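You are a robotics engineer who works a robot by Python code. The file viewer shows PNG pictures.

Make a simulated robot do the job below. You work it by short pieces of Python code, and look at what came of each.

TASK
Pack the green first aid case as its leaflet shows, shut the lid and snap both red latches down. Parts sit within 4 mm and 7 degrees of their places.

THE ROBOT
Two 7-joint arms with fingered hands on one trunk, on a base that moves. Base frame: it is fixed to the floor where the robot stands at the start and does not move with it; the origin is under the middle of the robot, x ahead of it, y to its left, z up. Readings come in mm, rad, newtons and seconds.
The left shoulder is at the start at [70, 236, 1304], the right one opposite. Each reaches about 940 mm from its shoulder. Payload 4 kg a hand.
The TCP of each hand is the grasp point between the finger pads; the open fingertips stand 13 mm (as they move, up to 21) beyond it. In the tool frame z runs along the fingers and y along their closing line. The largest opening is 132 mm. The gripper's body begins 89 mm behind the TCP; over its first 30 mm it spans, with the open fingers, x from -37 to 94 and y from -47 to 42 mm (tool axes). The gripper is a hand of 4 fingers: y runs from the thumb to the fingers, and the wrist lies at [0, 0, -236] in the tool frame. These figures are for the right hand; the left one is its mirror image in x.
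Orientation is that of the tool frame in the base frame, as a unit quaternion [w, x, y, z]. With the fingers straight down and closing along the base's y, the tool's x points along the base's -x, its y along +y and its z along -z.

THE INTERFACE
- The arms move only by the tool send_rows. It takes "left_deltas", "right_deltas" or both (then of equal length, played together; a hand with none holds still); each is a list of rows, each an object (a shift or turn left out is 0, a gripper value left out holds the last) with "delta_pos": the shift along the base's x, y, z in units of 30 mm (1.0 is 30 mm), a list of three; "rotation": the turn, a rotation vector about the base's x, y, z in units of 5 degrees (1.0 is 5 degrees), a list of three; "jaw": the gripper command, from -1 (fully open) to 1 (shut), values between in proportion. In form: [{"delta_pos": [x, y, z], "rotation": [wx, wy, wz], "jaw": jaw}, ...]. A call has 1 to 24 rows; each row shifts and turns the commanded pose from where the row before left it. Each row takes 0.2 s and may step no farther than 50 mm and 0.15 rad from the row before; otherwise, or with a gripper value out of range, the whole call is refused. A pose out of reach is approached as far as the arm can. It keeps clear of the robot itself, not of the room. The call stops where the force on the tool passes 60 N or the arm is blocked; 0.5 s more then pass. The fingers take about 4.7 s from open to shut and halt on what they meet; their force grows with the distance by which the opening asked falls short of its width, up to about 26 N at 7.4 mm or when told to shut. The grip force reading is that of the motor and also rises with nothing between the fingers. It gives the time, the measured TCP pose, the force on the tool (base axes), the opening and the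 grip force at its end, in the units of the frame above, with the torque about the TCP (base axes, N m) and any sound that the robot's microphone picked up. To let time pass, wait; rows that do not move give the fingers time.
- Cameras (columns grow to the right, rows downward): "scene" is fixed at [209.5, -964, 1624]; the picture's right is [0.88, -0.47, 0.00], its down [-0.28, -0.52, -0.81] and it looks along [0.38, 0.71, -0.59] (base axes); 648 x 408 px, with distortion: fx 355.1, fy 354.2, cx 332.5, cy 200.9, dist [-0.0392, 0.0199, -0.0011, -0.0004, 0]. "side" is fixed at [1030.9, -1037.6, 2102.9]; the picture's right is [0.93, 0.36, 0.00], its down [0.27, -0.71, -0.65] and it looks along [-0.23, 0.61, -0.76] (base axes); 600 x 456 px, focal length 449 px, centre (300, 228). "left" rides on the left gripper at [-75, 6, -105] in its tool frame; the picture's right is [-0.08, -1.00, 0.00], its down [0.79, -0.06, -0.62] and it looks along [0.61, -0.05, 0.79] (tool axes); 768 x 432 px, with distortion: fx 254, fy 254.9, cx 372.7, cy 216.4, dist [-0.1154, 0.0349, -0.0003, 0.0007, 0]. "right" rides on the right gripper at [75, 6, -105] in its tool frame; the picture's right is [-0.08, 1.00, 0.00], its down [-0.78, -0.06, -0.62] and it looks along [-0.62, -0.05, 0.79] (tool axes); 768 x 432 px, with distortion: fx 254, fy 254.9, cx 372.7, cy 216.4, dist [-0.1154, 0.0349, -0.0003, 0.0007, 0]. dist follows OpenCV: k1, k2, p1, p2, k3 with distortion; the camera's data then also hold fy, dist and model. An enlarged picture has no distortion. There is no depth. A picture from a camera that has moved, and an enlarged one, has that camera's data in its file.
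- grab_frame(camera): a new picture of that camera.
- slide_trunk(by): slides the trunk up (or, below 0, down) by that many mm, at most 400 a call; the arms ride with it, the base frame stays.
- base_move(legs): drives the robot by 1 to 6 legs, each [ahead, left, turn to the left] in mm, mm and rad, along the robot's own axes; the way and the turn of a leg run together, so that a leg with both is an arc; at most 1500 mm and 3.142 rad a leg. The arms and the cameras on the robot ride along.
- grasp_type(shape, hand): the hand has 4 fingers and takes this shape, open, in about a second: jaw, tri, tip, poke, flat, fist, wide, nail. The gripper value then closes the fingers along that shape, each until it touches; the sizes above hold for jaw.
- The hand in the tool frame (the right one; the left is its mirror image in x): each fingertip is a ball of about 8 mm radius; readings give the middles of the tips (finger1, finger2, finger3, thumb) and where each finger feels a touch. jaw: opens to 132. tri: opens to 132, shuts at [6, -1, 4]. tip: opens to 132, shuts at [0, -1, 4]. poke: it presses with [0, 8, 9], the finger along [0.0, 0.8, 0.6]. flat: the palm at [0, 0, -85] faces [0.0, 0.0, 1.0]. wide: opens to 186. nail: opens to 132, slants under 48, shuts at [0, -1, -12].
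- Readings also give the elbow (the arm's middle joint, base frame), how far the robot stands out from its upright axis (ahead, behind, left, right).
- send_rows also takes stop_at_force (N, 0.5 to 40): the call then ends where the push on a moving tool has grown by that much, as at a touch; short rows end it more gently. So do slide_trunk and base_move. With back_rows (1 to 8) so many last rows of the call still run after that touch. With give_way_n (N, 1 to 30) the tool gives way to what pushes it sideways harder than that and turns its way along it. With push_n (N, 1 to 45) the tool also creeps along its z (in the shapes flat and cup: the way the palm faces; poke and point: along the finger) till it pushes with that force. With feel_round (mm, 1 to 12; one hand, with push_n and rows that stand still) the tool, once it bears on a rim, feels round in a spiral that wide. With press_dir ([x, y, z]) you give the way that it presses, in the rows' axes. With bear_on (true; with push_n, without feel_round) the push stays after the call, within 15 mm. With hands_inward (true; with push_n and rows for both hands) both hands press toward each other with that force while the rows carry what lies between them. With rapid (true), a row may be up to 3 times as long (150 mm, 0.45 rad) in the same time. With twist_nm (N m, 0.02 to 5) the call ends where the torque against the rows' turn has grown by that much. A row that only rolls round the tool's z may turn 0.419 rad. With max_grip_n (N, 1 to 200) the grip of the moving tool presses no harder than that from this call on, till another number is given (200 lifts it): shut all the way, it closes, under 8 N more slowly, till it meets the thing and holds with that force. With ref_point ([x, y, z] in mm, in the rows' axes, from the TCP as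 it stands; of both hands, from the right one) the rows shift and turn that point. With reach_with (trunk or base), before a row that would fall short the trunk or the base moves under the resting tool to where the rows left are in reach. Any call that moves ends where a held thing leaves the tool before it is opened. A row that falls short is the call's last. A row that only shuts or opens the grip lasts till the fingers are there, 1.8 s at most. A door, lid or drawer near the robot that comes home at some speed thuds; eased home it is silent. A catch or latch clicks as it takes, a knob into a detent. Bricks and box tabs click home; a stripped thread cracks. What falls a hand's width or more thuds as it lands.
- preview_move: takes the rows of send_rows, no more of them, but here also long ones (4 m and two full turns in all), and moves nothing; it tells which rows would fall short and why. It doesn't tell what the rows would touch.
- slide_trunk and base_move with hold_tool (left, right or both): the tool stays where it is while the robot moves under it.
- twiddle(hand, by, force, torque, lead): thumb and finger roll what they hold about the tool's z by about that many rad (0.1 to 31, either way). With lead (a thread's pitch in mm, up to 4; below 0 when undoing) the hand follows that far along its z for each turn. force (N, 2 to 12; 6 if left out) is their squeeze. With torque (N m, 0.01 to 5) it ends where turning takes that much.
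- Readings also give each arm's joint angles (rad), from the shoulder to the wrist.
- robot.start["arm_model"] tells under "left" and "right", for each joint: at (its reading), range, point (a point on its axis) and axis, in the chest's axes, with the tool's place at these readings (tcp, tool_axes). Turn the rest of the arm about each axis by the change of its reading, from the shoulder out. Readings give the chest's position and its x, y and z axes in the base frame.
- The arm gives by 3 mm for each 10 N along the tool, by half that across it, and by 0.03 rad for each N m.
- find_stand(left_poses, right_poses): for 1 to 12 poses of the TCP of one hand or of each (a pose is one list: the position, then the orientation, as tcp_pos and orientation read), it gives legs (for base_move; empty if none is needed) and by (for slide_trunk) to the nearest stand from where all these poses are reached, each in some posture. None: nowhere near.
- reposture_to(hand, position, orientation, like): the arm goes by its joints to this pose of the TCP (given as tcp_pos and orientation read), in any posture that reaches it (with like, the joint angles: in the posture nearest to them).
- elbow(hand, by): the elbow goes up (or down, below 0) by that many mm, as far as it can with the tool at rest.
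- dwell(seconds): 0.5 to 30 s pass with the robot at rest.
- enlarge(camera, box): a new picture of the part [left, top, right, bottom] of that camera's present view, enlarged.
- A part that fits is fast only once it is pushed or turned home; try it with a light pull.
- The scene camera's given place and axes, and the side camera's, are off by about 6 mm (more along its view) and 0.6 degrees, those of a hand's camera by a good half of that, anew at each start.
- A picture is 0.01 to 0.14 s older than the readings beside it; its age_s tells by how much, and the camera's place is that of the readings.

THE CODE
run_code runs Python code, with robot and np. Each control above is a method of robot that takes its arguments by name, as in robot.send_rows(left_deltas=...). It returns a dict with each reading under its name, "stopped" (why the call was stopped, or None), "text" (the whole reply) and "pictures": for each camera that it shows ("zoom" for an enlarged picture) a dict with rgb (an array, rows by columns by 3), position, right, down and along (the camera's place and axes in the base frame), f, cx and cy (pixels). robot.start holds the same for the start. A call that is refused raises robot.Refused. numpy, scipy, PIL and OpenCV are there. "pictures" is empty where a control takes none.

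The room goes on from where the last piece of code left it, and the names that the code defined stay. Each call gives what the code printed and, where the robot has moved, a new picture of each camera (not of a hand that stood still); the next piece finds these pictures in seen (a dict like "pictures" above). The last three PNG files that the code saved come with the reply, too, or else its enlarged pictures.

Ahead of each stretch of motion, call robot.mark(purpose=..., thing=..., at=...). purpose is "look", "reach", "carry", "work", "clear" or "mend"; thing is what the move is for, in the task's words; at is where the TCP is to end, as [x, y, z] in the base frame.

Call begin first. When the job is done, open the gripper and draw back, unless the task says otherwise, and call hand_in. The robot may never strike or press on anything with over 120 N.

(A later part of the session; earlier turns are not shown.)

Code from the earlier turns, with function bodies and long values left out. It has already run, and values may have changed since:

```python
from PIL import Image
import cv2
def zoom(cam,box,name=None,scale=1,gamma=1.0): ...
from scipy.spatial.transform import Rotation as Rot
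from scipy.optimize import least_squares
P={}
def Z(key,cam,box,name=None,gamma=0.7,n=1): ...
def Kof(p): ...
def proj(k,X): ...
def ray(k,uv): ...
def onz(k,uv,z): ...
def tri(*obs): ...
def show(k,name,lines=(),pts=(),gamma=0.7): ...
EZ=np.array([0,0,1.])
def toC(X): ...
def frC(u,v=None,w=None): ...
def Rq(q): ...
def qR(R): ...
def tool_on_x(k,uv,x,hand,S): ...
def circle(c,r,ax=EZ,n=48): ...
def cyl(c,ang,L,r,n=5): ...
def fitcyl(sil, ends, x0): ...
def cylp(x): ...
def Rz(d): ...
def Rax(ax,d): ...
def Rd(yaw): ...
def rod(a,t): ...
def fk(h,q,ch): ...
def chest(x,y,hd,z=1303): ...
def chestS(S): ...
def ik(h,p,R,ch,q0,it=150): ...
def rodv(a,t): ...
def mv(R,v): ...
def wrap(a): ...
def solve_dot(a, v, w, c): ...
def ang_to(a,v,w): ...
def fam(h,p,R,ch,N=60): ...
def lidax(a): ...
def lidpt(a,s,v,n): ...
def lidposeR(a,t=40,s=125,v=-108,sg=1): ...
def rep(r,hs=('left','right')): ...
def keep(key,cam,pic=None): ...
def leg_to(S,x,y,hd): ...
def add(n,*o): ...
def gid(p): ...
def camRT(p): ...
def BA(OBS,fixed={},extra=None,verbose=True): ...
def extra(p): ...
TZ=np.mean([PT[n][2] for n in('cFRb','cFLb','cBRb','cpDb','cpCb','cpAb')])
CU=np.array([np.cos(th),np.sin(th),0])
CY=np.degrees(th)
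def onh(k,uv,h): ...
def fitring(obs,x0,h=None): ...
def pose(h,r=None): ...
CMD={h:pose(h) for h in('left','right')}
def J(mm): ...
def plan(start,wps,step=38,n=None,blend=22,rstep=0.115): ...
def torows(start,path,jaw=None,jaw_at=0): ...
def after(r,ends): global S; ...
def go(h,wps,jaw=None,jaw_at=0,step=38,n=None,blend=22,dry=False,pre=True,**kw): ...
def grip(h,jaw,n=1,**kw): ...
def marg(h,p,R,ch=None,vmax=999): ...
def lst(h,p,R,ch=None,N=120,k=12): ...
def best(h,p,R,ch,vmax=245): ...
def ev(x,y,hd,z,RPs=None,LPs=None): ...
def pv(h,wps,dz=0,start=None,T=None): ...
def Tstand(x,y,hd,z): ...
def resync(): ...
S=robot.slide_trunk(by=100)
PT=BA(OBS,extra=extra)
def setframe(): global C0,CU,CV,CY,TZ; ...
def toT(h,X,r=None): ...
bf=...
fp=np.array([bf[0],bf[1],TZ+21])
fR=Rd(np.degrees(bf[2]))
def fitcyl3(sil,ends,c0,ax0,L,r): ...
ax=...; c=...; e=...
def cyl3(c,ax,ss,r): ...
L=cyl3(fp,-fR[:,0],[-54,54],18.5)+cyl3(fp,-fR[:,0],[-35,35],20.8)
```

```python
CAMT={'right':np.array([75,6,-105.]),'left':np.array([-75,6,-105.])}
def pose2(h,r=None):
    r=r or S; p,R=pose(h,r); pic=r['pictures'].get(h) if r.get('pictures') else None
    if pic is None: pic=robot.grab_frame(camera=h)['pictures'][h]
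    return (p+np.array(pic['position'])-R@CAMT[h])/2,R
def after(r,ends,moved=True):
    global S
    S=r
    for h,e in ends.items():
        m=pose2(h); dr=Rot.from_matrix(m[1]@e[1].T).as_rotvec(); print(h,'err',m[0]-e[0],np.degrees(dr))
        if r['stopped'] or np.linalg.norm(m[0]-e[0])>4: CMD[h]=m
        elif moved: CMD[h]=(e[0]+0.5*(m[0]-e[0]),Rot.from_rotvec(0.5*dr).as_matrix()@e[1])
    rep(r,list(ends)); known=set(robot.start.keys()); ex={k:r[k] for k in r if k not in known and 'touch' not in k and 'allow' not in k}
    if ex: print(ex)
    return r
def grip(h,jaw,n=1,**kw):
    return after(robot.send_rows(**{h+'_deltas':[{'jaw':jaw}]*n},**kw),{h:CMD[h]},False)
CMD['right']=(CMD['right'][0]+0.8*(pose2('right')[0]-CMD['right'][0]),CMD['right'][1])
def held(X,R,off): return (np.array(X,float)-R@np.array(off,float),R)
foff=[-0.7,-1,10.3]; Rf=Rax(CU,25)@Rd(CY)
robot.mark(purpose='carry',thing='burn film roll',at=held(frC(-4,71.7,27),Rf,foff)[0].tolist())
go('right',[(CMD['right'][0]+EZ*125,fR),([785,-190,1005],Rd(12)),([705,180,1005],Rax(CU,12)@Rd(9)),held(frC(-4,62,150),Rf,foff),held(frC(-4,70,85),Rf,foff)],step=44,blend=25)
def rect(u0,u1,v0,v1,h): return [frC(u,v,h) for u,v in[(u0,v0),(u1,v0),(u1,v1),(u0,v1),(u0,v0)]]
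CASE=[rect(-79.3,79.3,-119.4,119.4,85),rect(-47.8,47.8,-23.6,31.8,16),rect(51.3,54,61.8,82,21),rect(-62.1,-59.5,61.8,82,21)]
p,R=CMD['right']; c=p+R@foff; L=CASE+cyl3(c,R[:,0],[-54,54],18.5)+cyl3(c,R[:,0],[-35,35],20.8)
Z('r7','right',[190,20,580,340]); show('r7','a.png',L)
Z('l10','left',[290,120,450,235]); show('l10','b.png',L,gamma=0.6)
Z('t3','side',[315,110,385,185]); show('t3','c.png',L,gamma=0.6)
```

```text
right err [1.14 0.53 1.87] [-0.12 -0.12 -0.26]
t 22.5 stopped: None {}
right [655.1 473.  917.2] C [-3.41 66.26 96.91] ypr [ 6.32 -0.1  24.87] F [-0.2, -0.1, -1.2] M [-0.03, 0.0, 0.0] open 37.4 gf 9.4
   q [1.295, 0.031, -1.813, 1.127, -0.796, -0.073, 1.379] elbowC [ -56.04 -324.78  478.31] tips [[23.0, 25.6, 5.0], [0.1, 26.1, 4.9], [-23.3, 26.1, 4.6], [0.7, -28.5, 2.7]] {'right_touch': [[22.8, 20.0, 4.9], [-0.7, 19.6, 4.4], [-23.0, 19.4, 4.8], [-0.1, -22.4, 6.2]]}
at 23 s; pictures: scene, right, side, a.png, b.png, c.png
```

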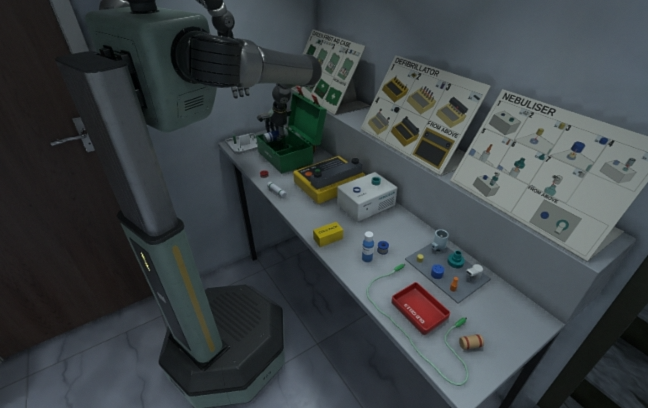

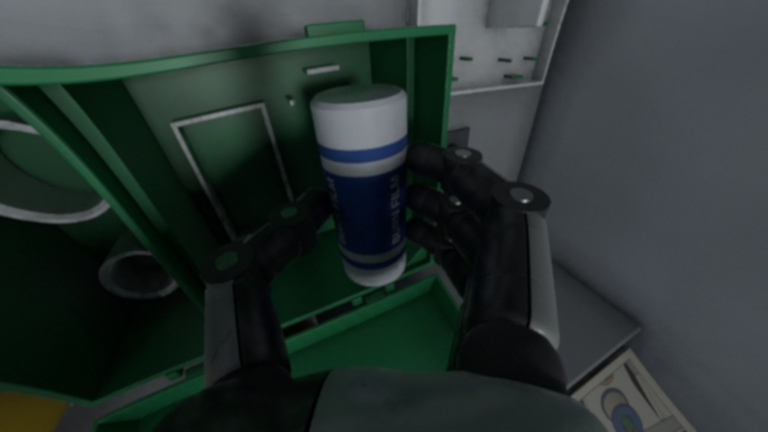

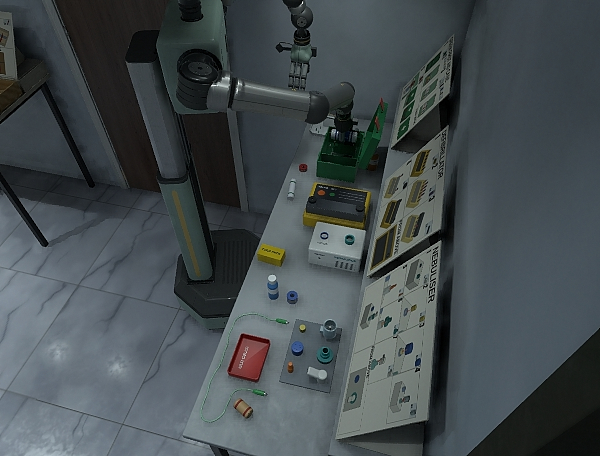

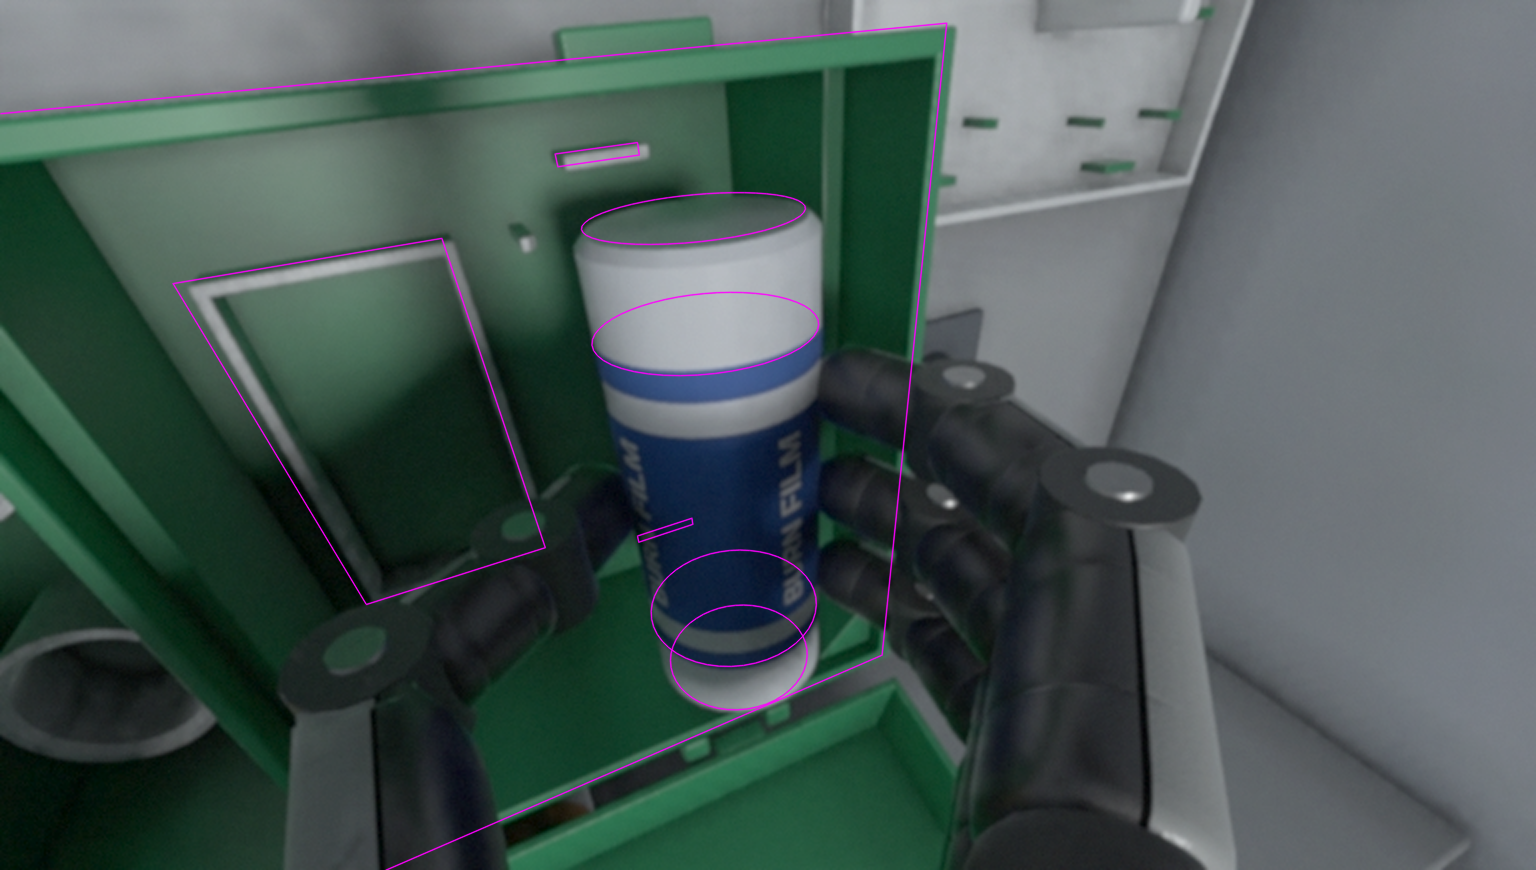

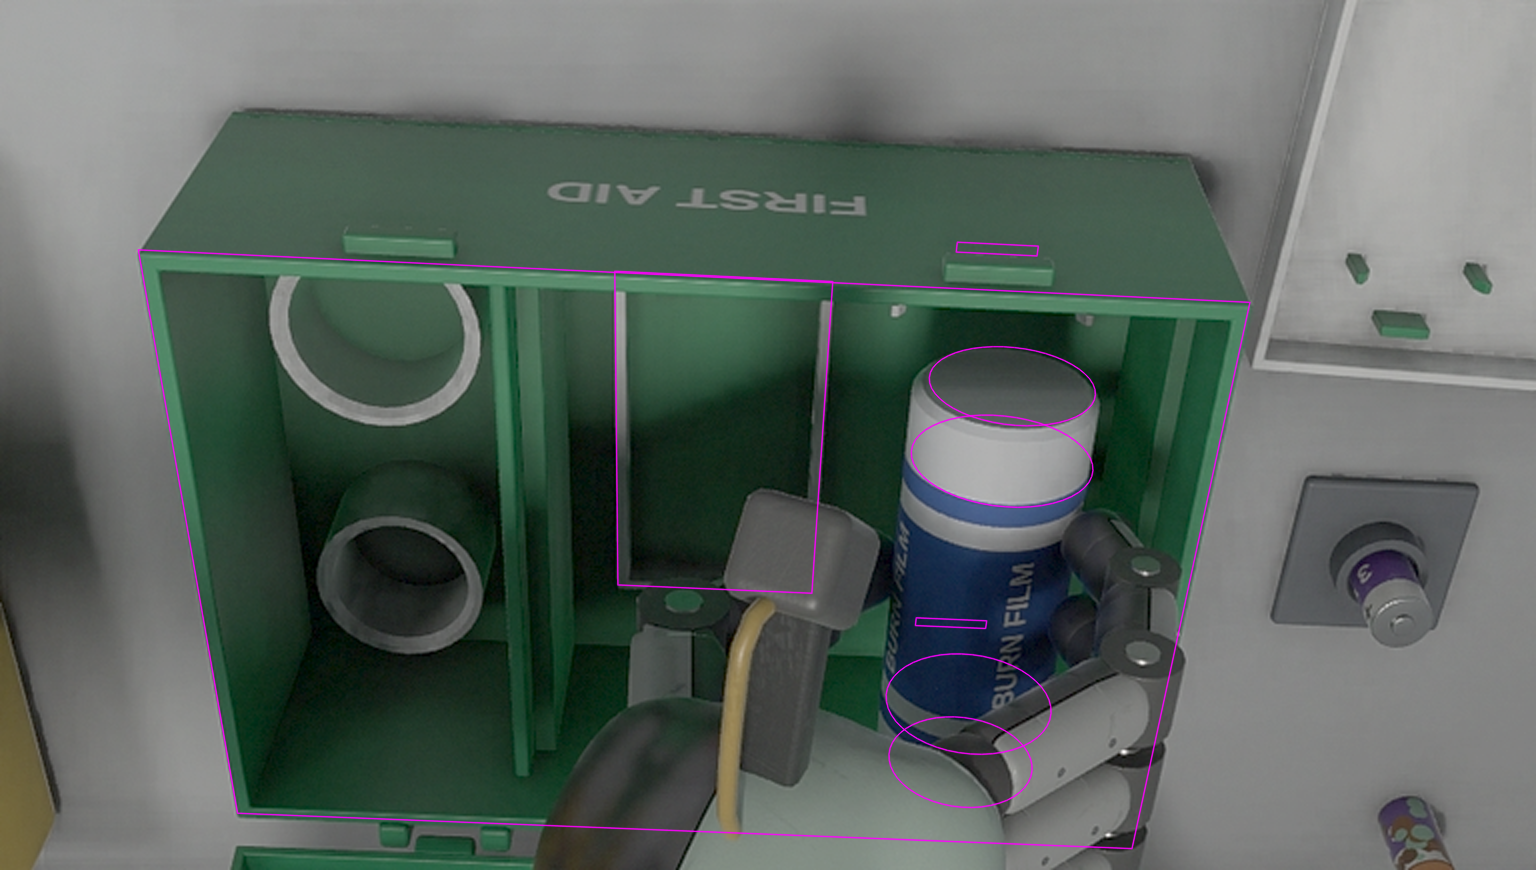

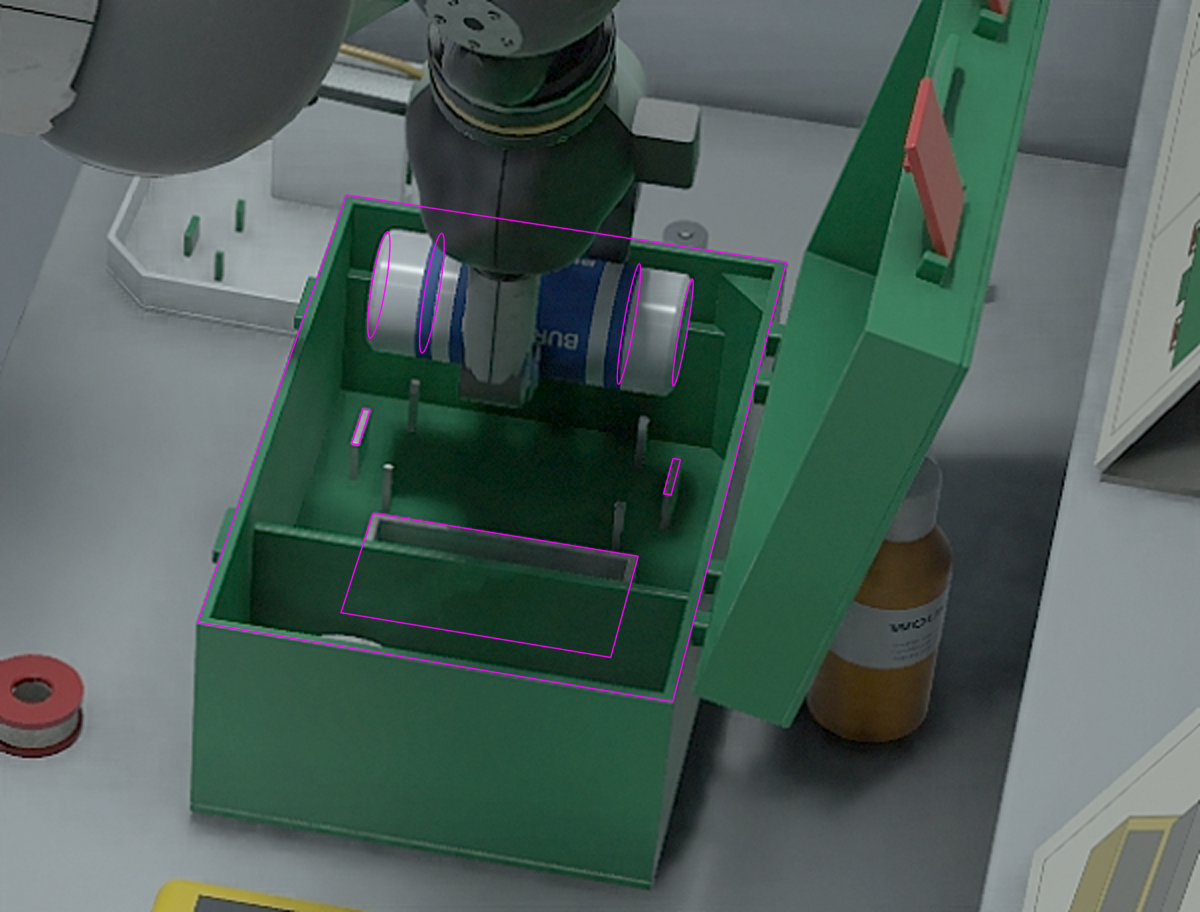

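```python
go('right',[held(frC(-4,72.8,27),Rf,foff)],step=10,stop_at_force=3)
p,R=CMD['right']; c=p+R@foff; print(toC(c)); L=CASE+cyl3(frC(-4,71.7,24),CU,[-54,54],18.5)
Z('r8','right',[190,20,580,340],'a.png',gamma=0.6)
Z('l11','left',[310,135,440,225]); show('l11','b.png',L,gamma=0.5)
Z('t4','side',[320,125,375,175]); show('t4','c.png',L,gamma=0.6)
```

```text
right err [ 0.36 -0.98  0.11] [ 0.11 -0.26 -0.06]
t 25.6 stopped: None {}
right [654.6 474.3 857.1] C [-3.76 67.61 36.81] ypr [ 6.51 -0.27 25.08] F [0.1, 0.8, -0.5] M [0.04, 0.0, 0.0] open 37.8 gf 10.1
   q [1.203, -0.033, -1.881, 0.96, -0.689, -0.035, 1.302] elbowC [ -79.28 -309.82  450.91] tips [[23.0, 25.6, 5.0], [0.1, 26.1, 4.9], [-23.3, 26.1, 4.6], [0.7, -28.5, 2.7]] {'right_touch': [[22.4, 19.9, 5.3], [-0.6, 19.3, 4.7], [-22.6, 19.9, 5.3], [0.4, -21.7, 6.1]]}
[-3.85 72.3  27.06]
at 26 s; pictures: scene, right, side, a.png, b.png, c.png
```

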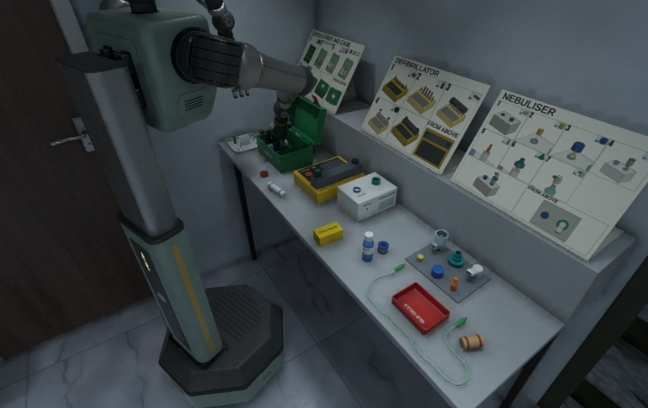

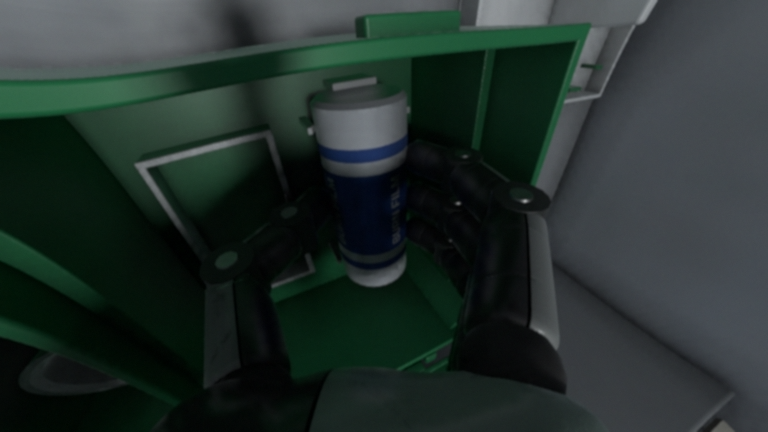

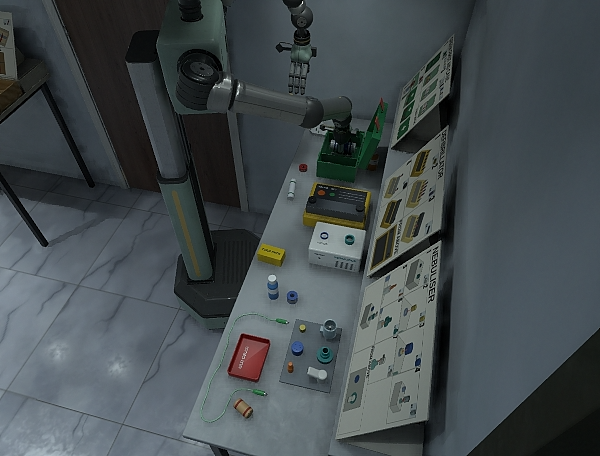

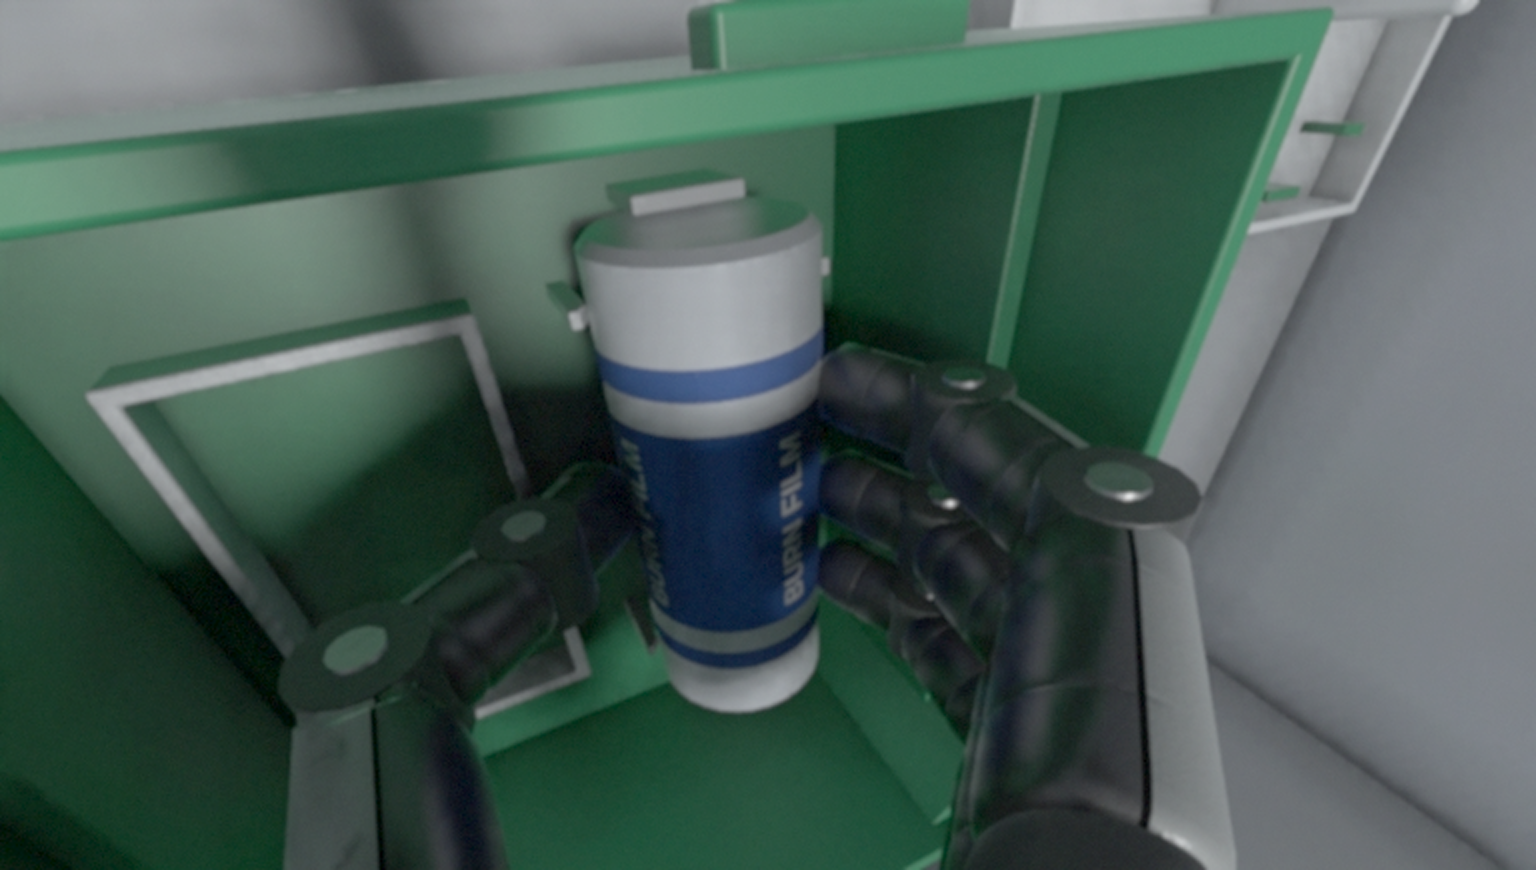

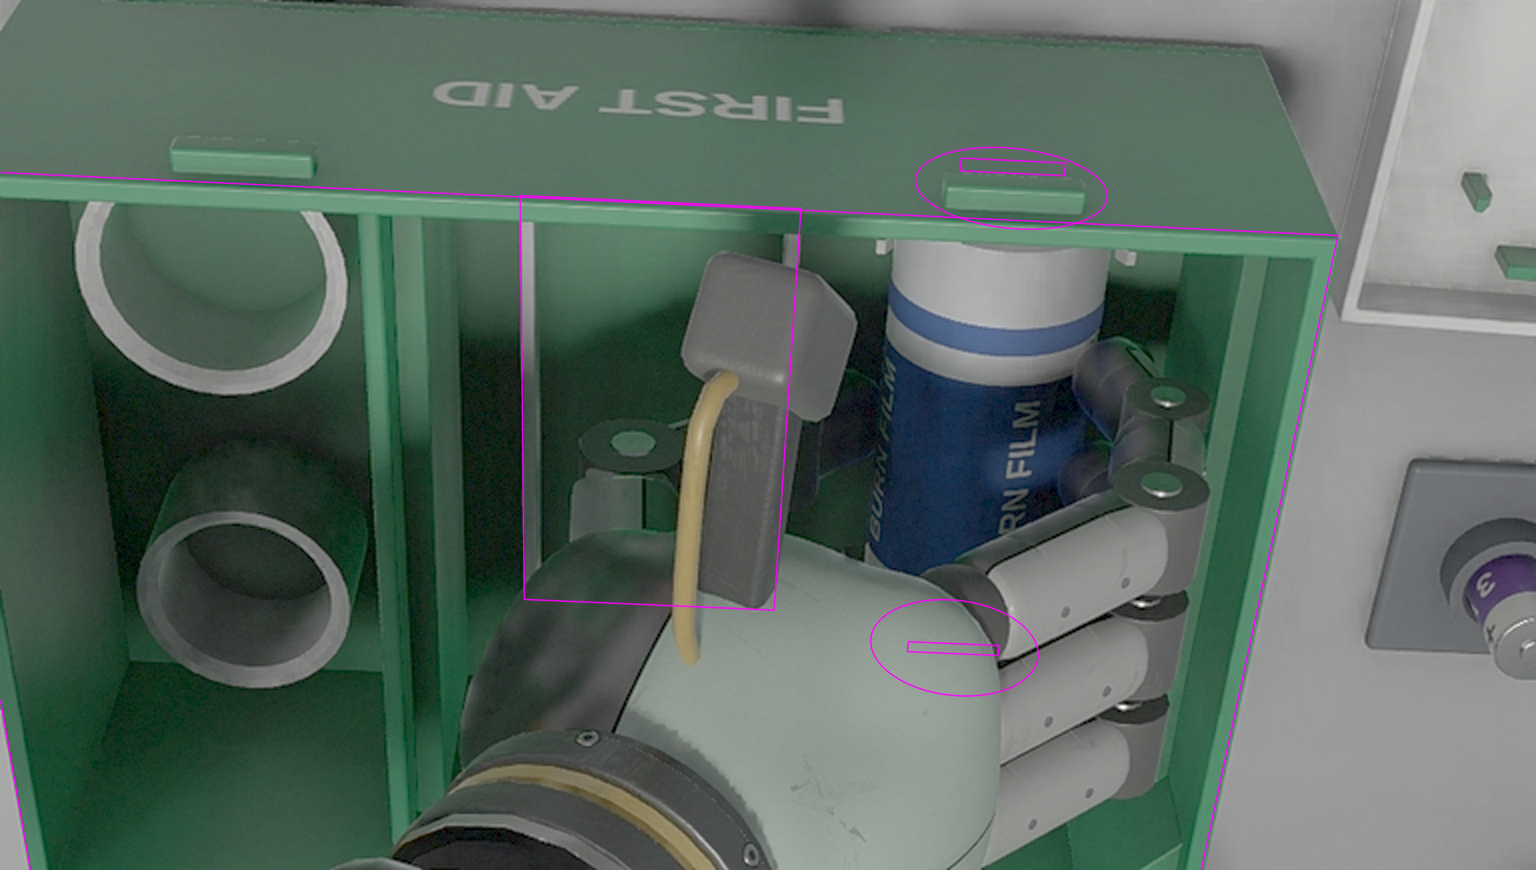

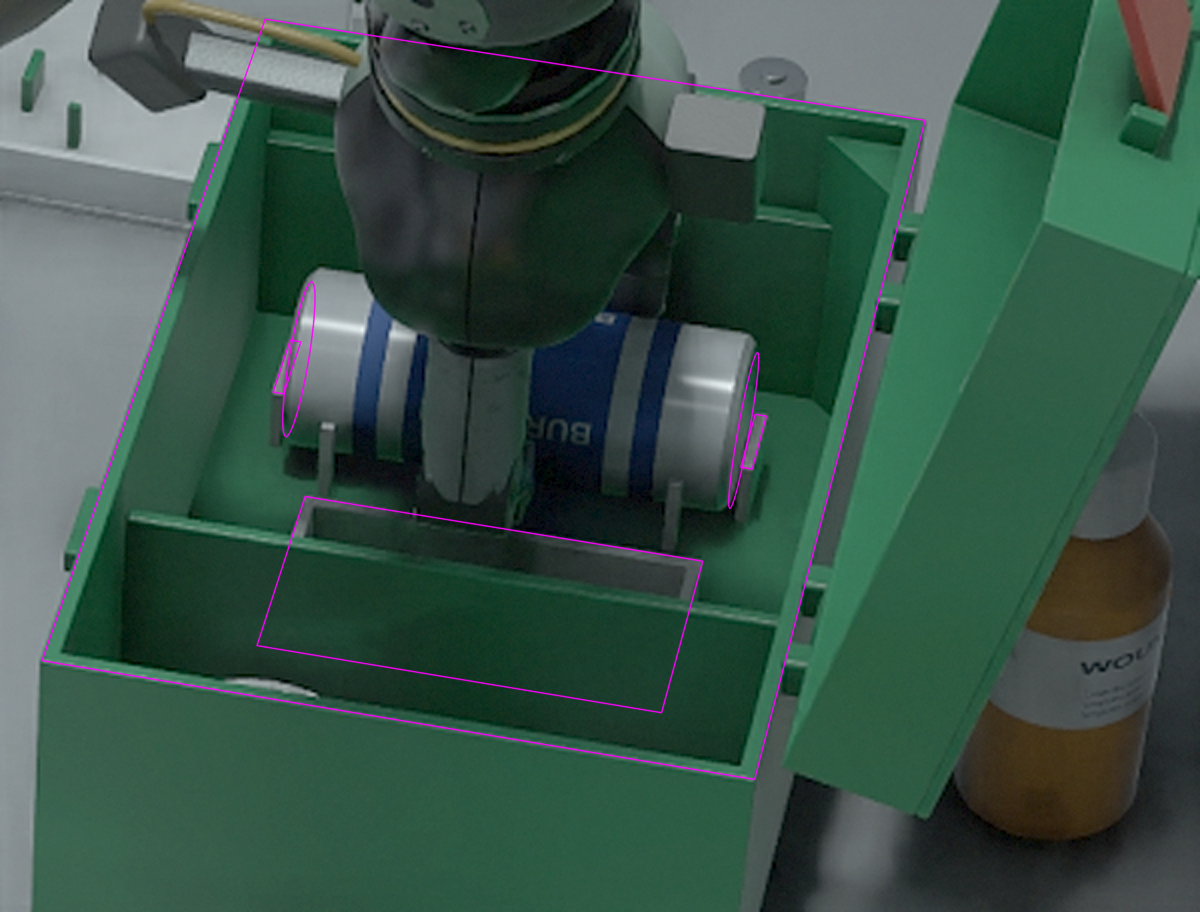

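```python
robot.mark(purpose='clear',thing='burn film roll',at=frC(-4,30,130).tolist())
grip('right',J(46))
cpc=(PT['cpA']+PT['cpB']+PT['cpC']+PT['cpD'])/4; d=PT['cpB']+PT['cpC']-PT['cpA']-PT['cpD']; cpy=np.degrees(np.arctan2(d[1],d[0])); print(cpc,cpy)
Z('t5','side',[320,125,375,175]); show('t5','c.png',L,gamma=0.6)
p,R=CMD['right']
robot.mark(purpose='reach',thing='cold pack',at=(cpc-EZ*4).tolist())
go('right',[(p-R[:,2]*60,R),(frC(-8,0,165),Rax(CU,15)@Rd(15)),([630,40,990],Rd(70)),(cpc+[0,8,85],Rd(90+cpy)),(cpc+EZ*40,Rd(90+cpy))],jaw=J(104),jaw_at=5,step=42,blend=22)
cpL=[[PT[n] for n in('cpA','cpB','cpC','cpD','cpA')]]
Z('r9','right',[170,20,600,340]); show('r9','a.png',cpL)
Z('l12','left',[280,125,445,240]); show('l12','b.png',L,gamma=0.55)
```

```text
right err [0.05 0.25 0.88] [ 0.08 -0.16  0.09]
t 27.0 stopped: None {}
right [654.4 475.  857.6] C [-3.88 68.33 37.31] ypr [ 6.63 -0.3  25.1 ] F [-0.6, 3.2, 1.7] M [-0.01, -0.03, 0.01] open 44.2 gf 0.1
   q [1.203, -0.035, -1.881, 0.96, -0.689, -0.035, 1.302] elbowC [ -79.28 -309.82  450.91] tips [[23.2, 30.0, 6.2], [-0.5, 29.9, 5.8], [-22.4, 29.6, 5.7], [-0.2, -31.7, 3.2]] {'right_touch': [None, None, None, [-0.2, -42.2, 1.0]]}
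{'left_mean force': [0.06, 0.17, -0.09], 'right_mean force': [0.0, 1.91, 0.52]}
[ 594.49 -175.06  859.34] 1.2291603145028793
right err [-1.77 -0.15 -2.83] [ 0.08 -0.08  0.23]
t 32.5 stopped: None {}
right [ 593.3 -175.5  896. ] C [-139.07 -570.89   75.71] ypr [91.46 -0.08 -0.08] F [-0.4, -0.1, 0.0] M [0.02, 0.0, -0.03] open 102.0 gf 0.0
   q [1.456, 1.592, -2.248, 2.19, -0.88, -0.426, -0.717] elbowC [-244.03 -775.92  561.21] tips [[23.9, 59.7, 5.9], [-0.5, 60.9, 5.8], [-23.4, 60.0, 5.2], [0.2, -62.5, 2.6]] {}
at 33 s; pictures: scene, right, side, c.png, a.png, b.png
```

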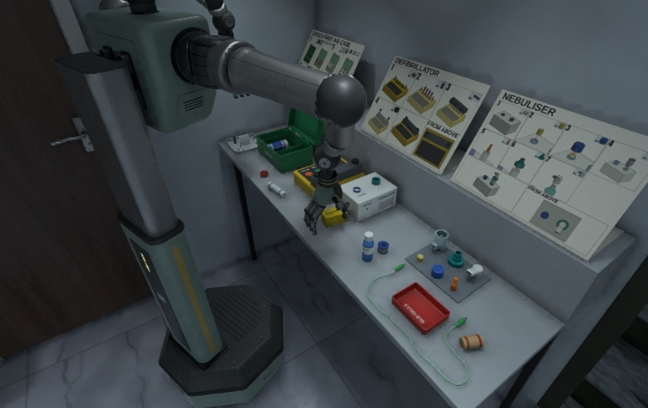

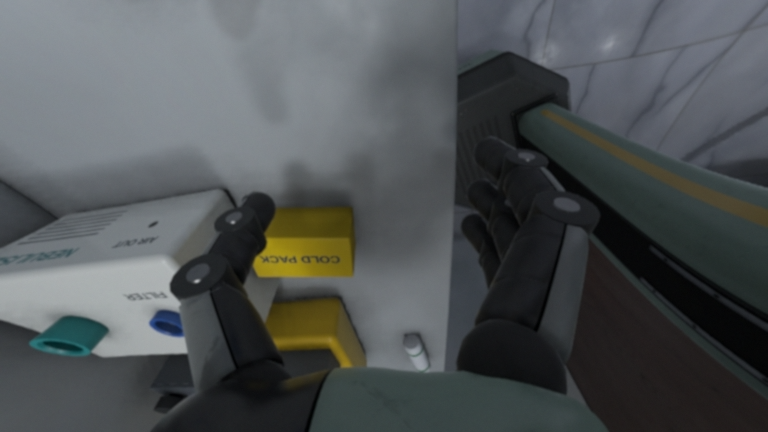

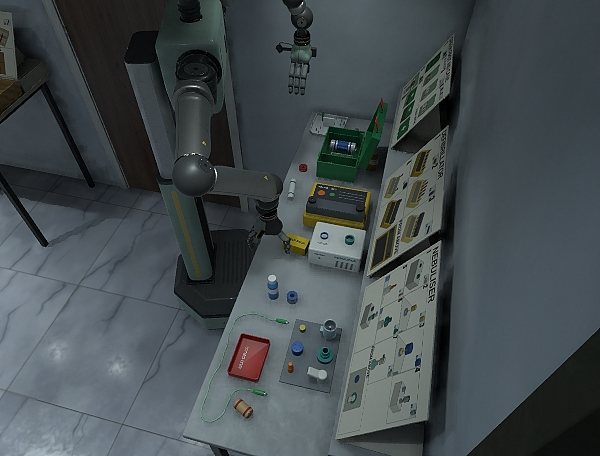

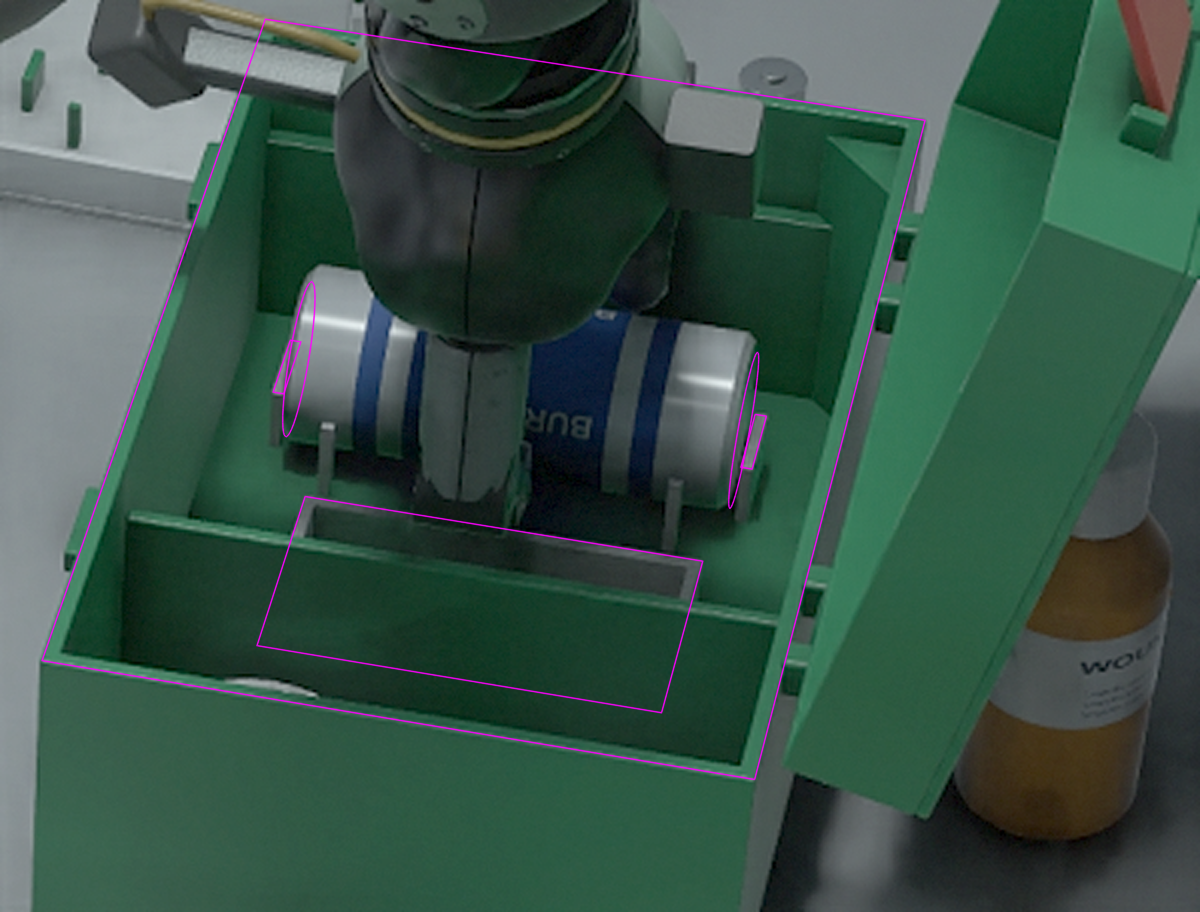

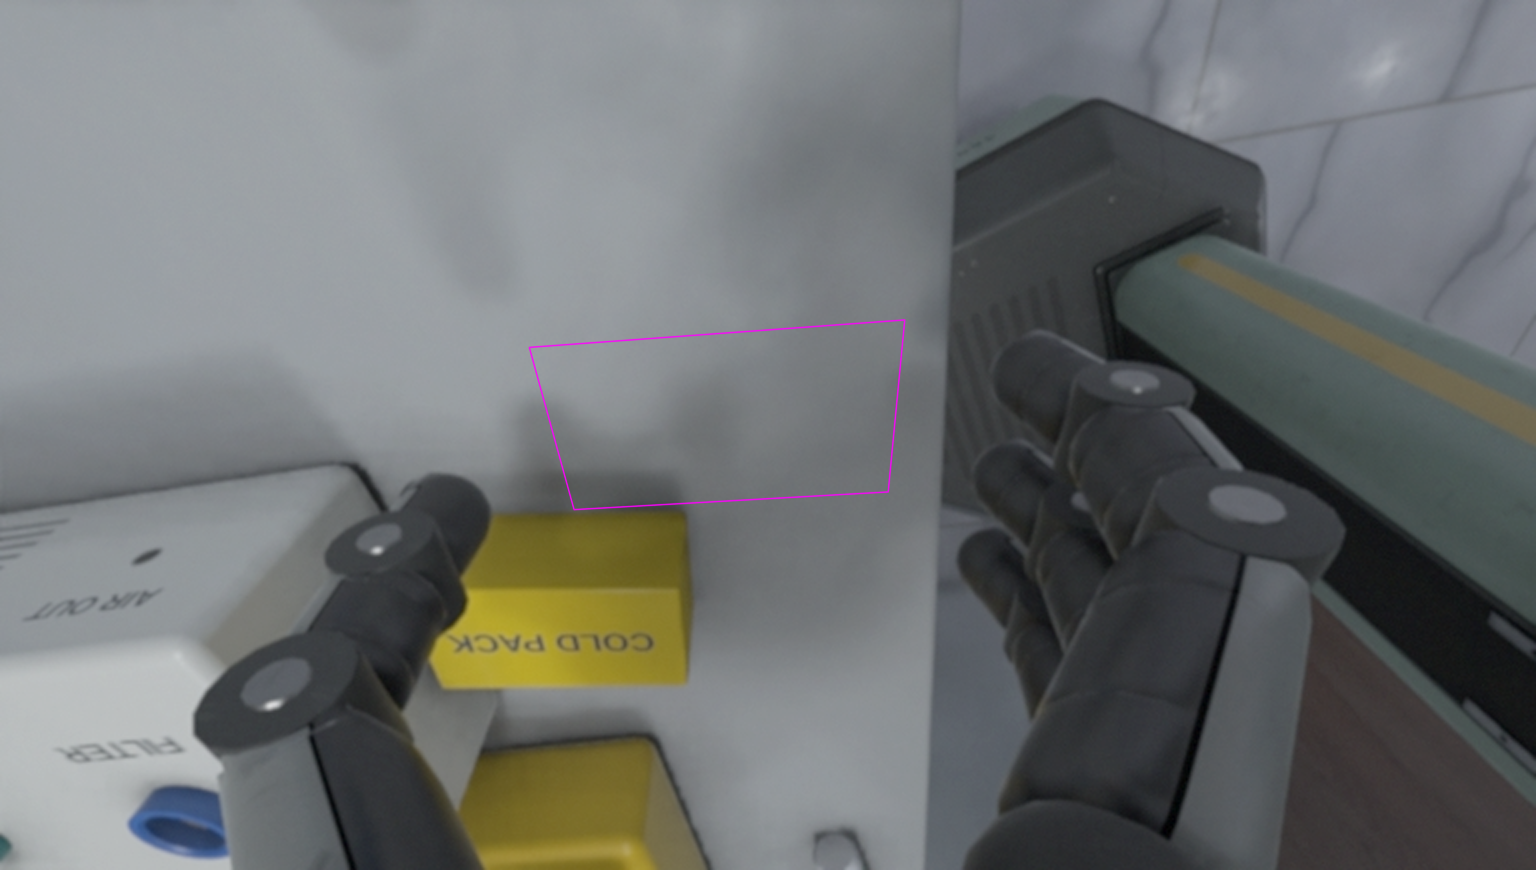

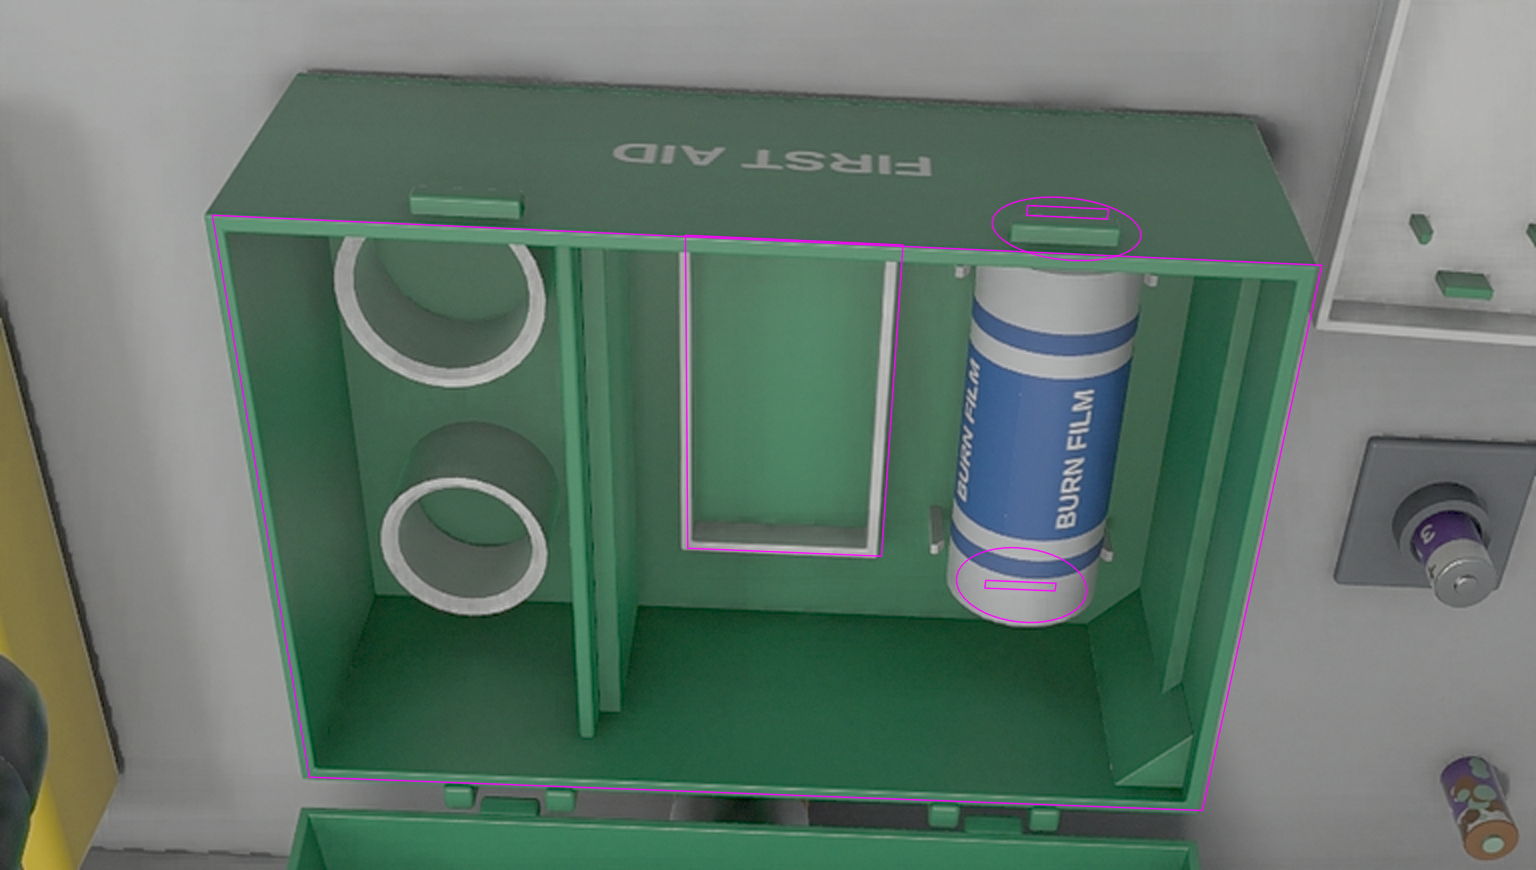

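```python
Z('t6','side',[262,215,332,275],'a.png',n=2)
Z('r10','right',[215,170,400,300],'b.png')
a=robot.start['pictures']['side']['rgb'].astype(int); b=seen['side']['rgb'].astype(int)
dd=np.clip(np.abs(a-b)*3,0,255).astype(np.uint8)[80:456,160:460]
Image.fromarray(cv2.resize(dd,None,fx=3,fy=3)).save('c.png')
```

```text
at 33 s; pictures: a.png, b.png, c.png
```

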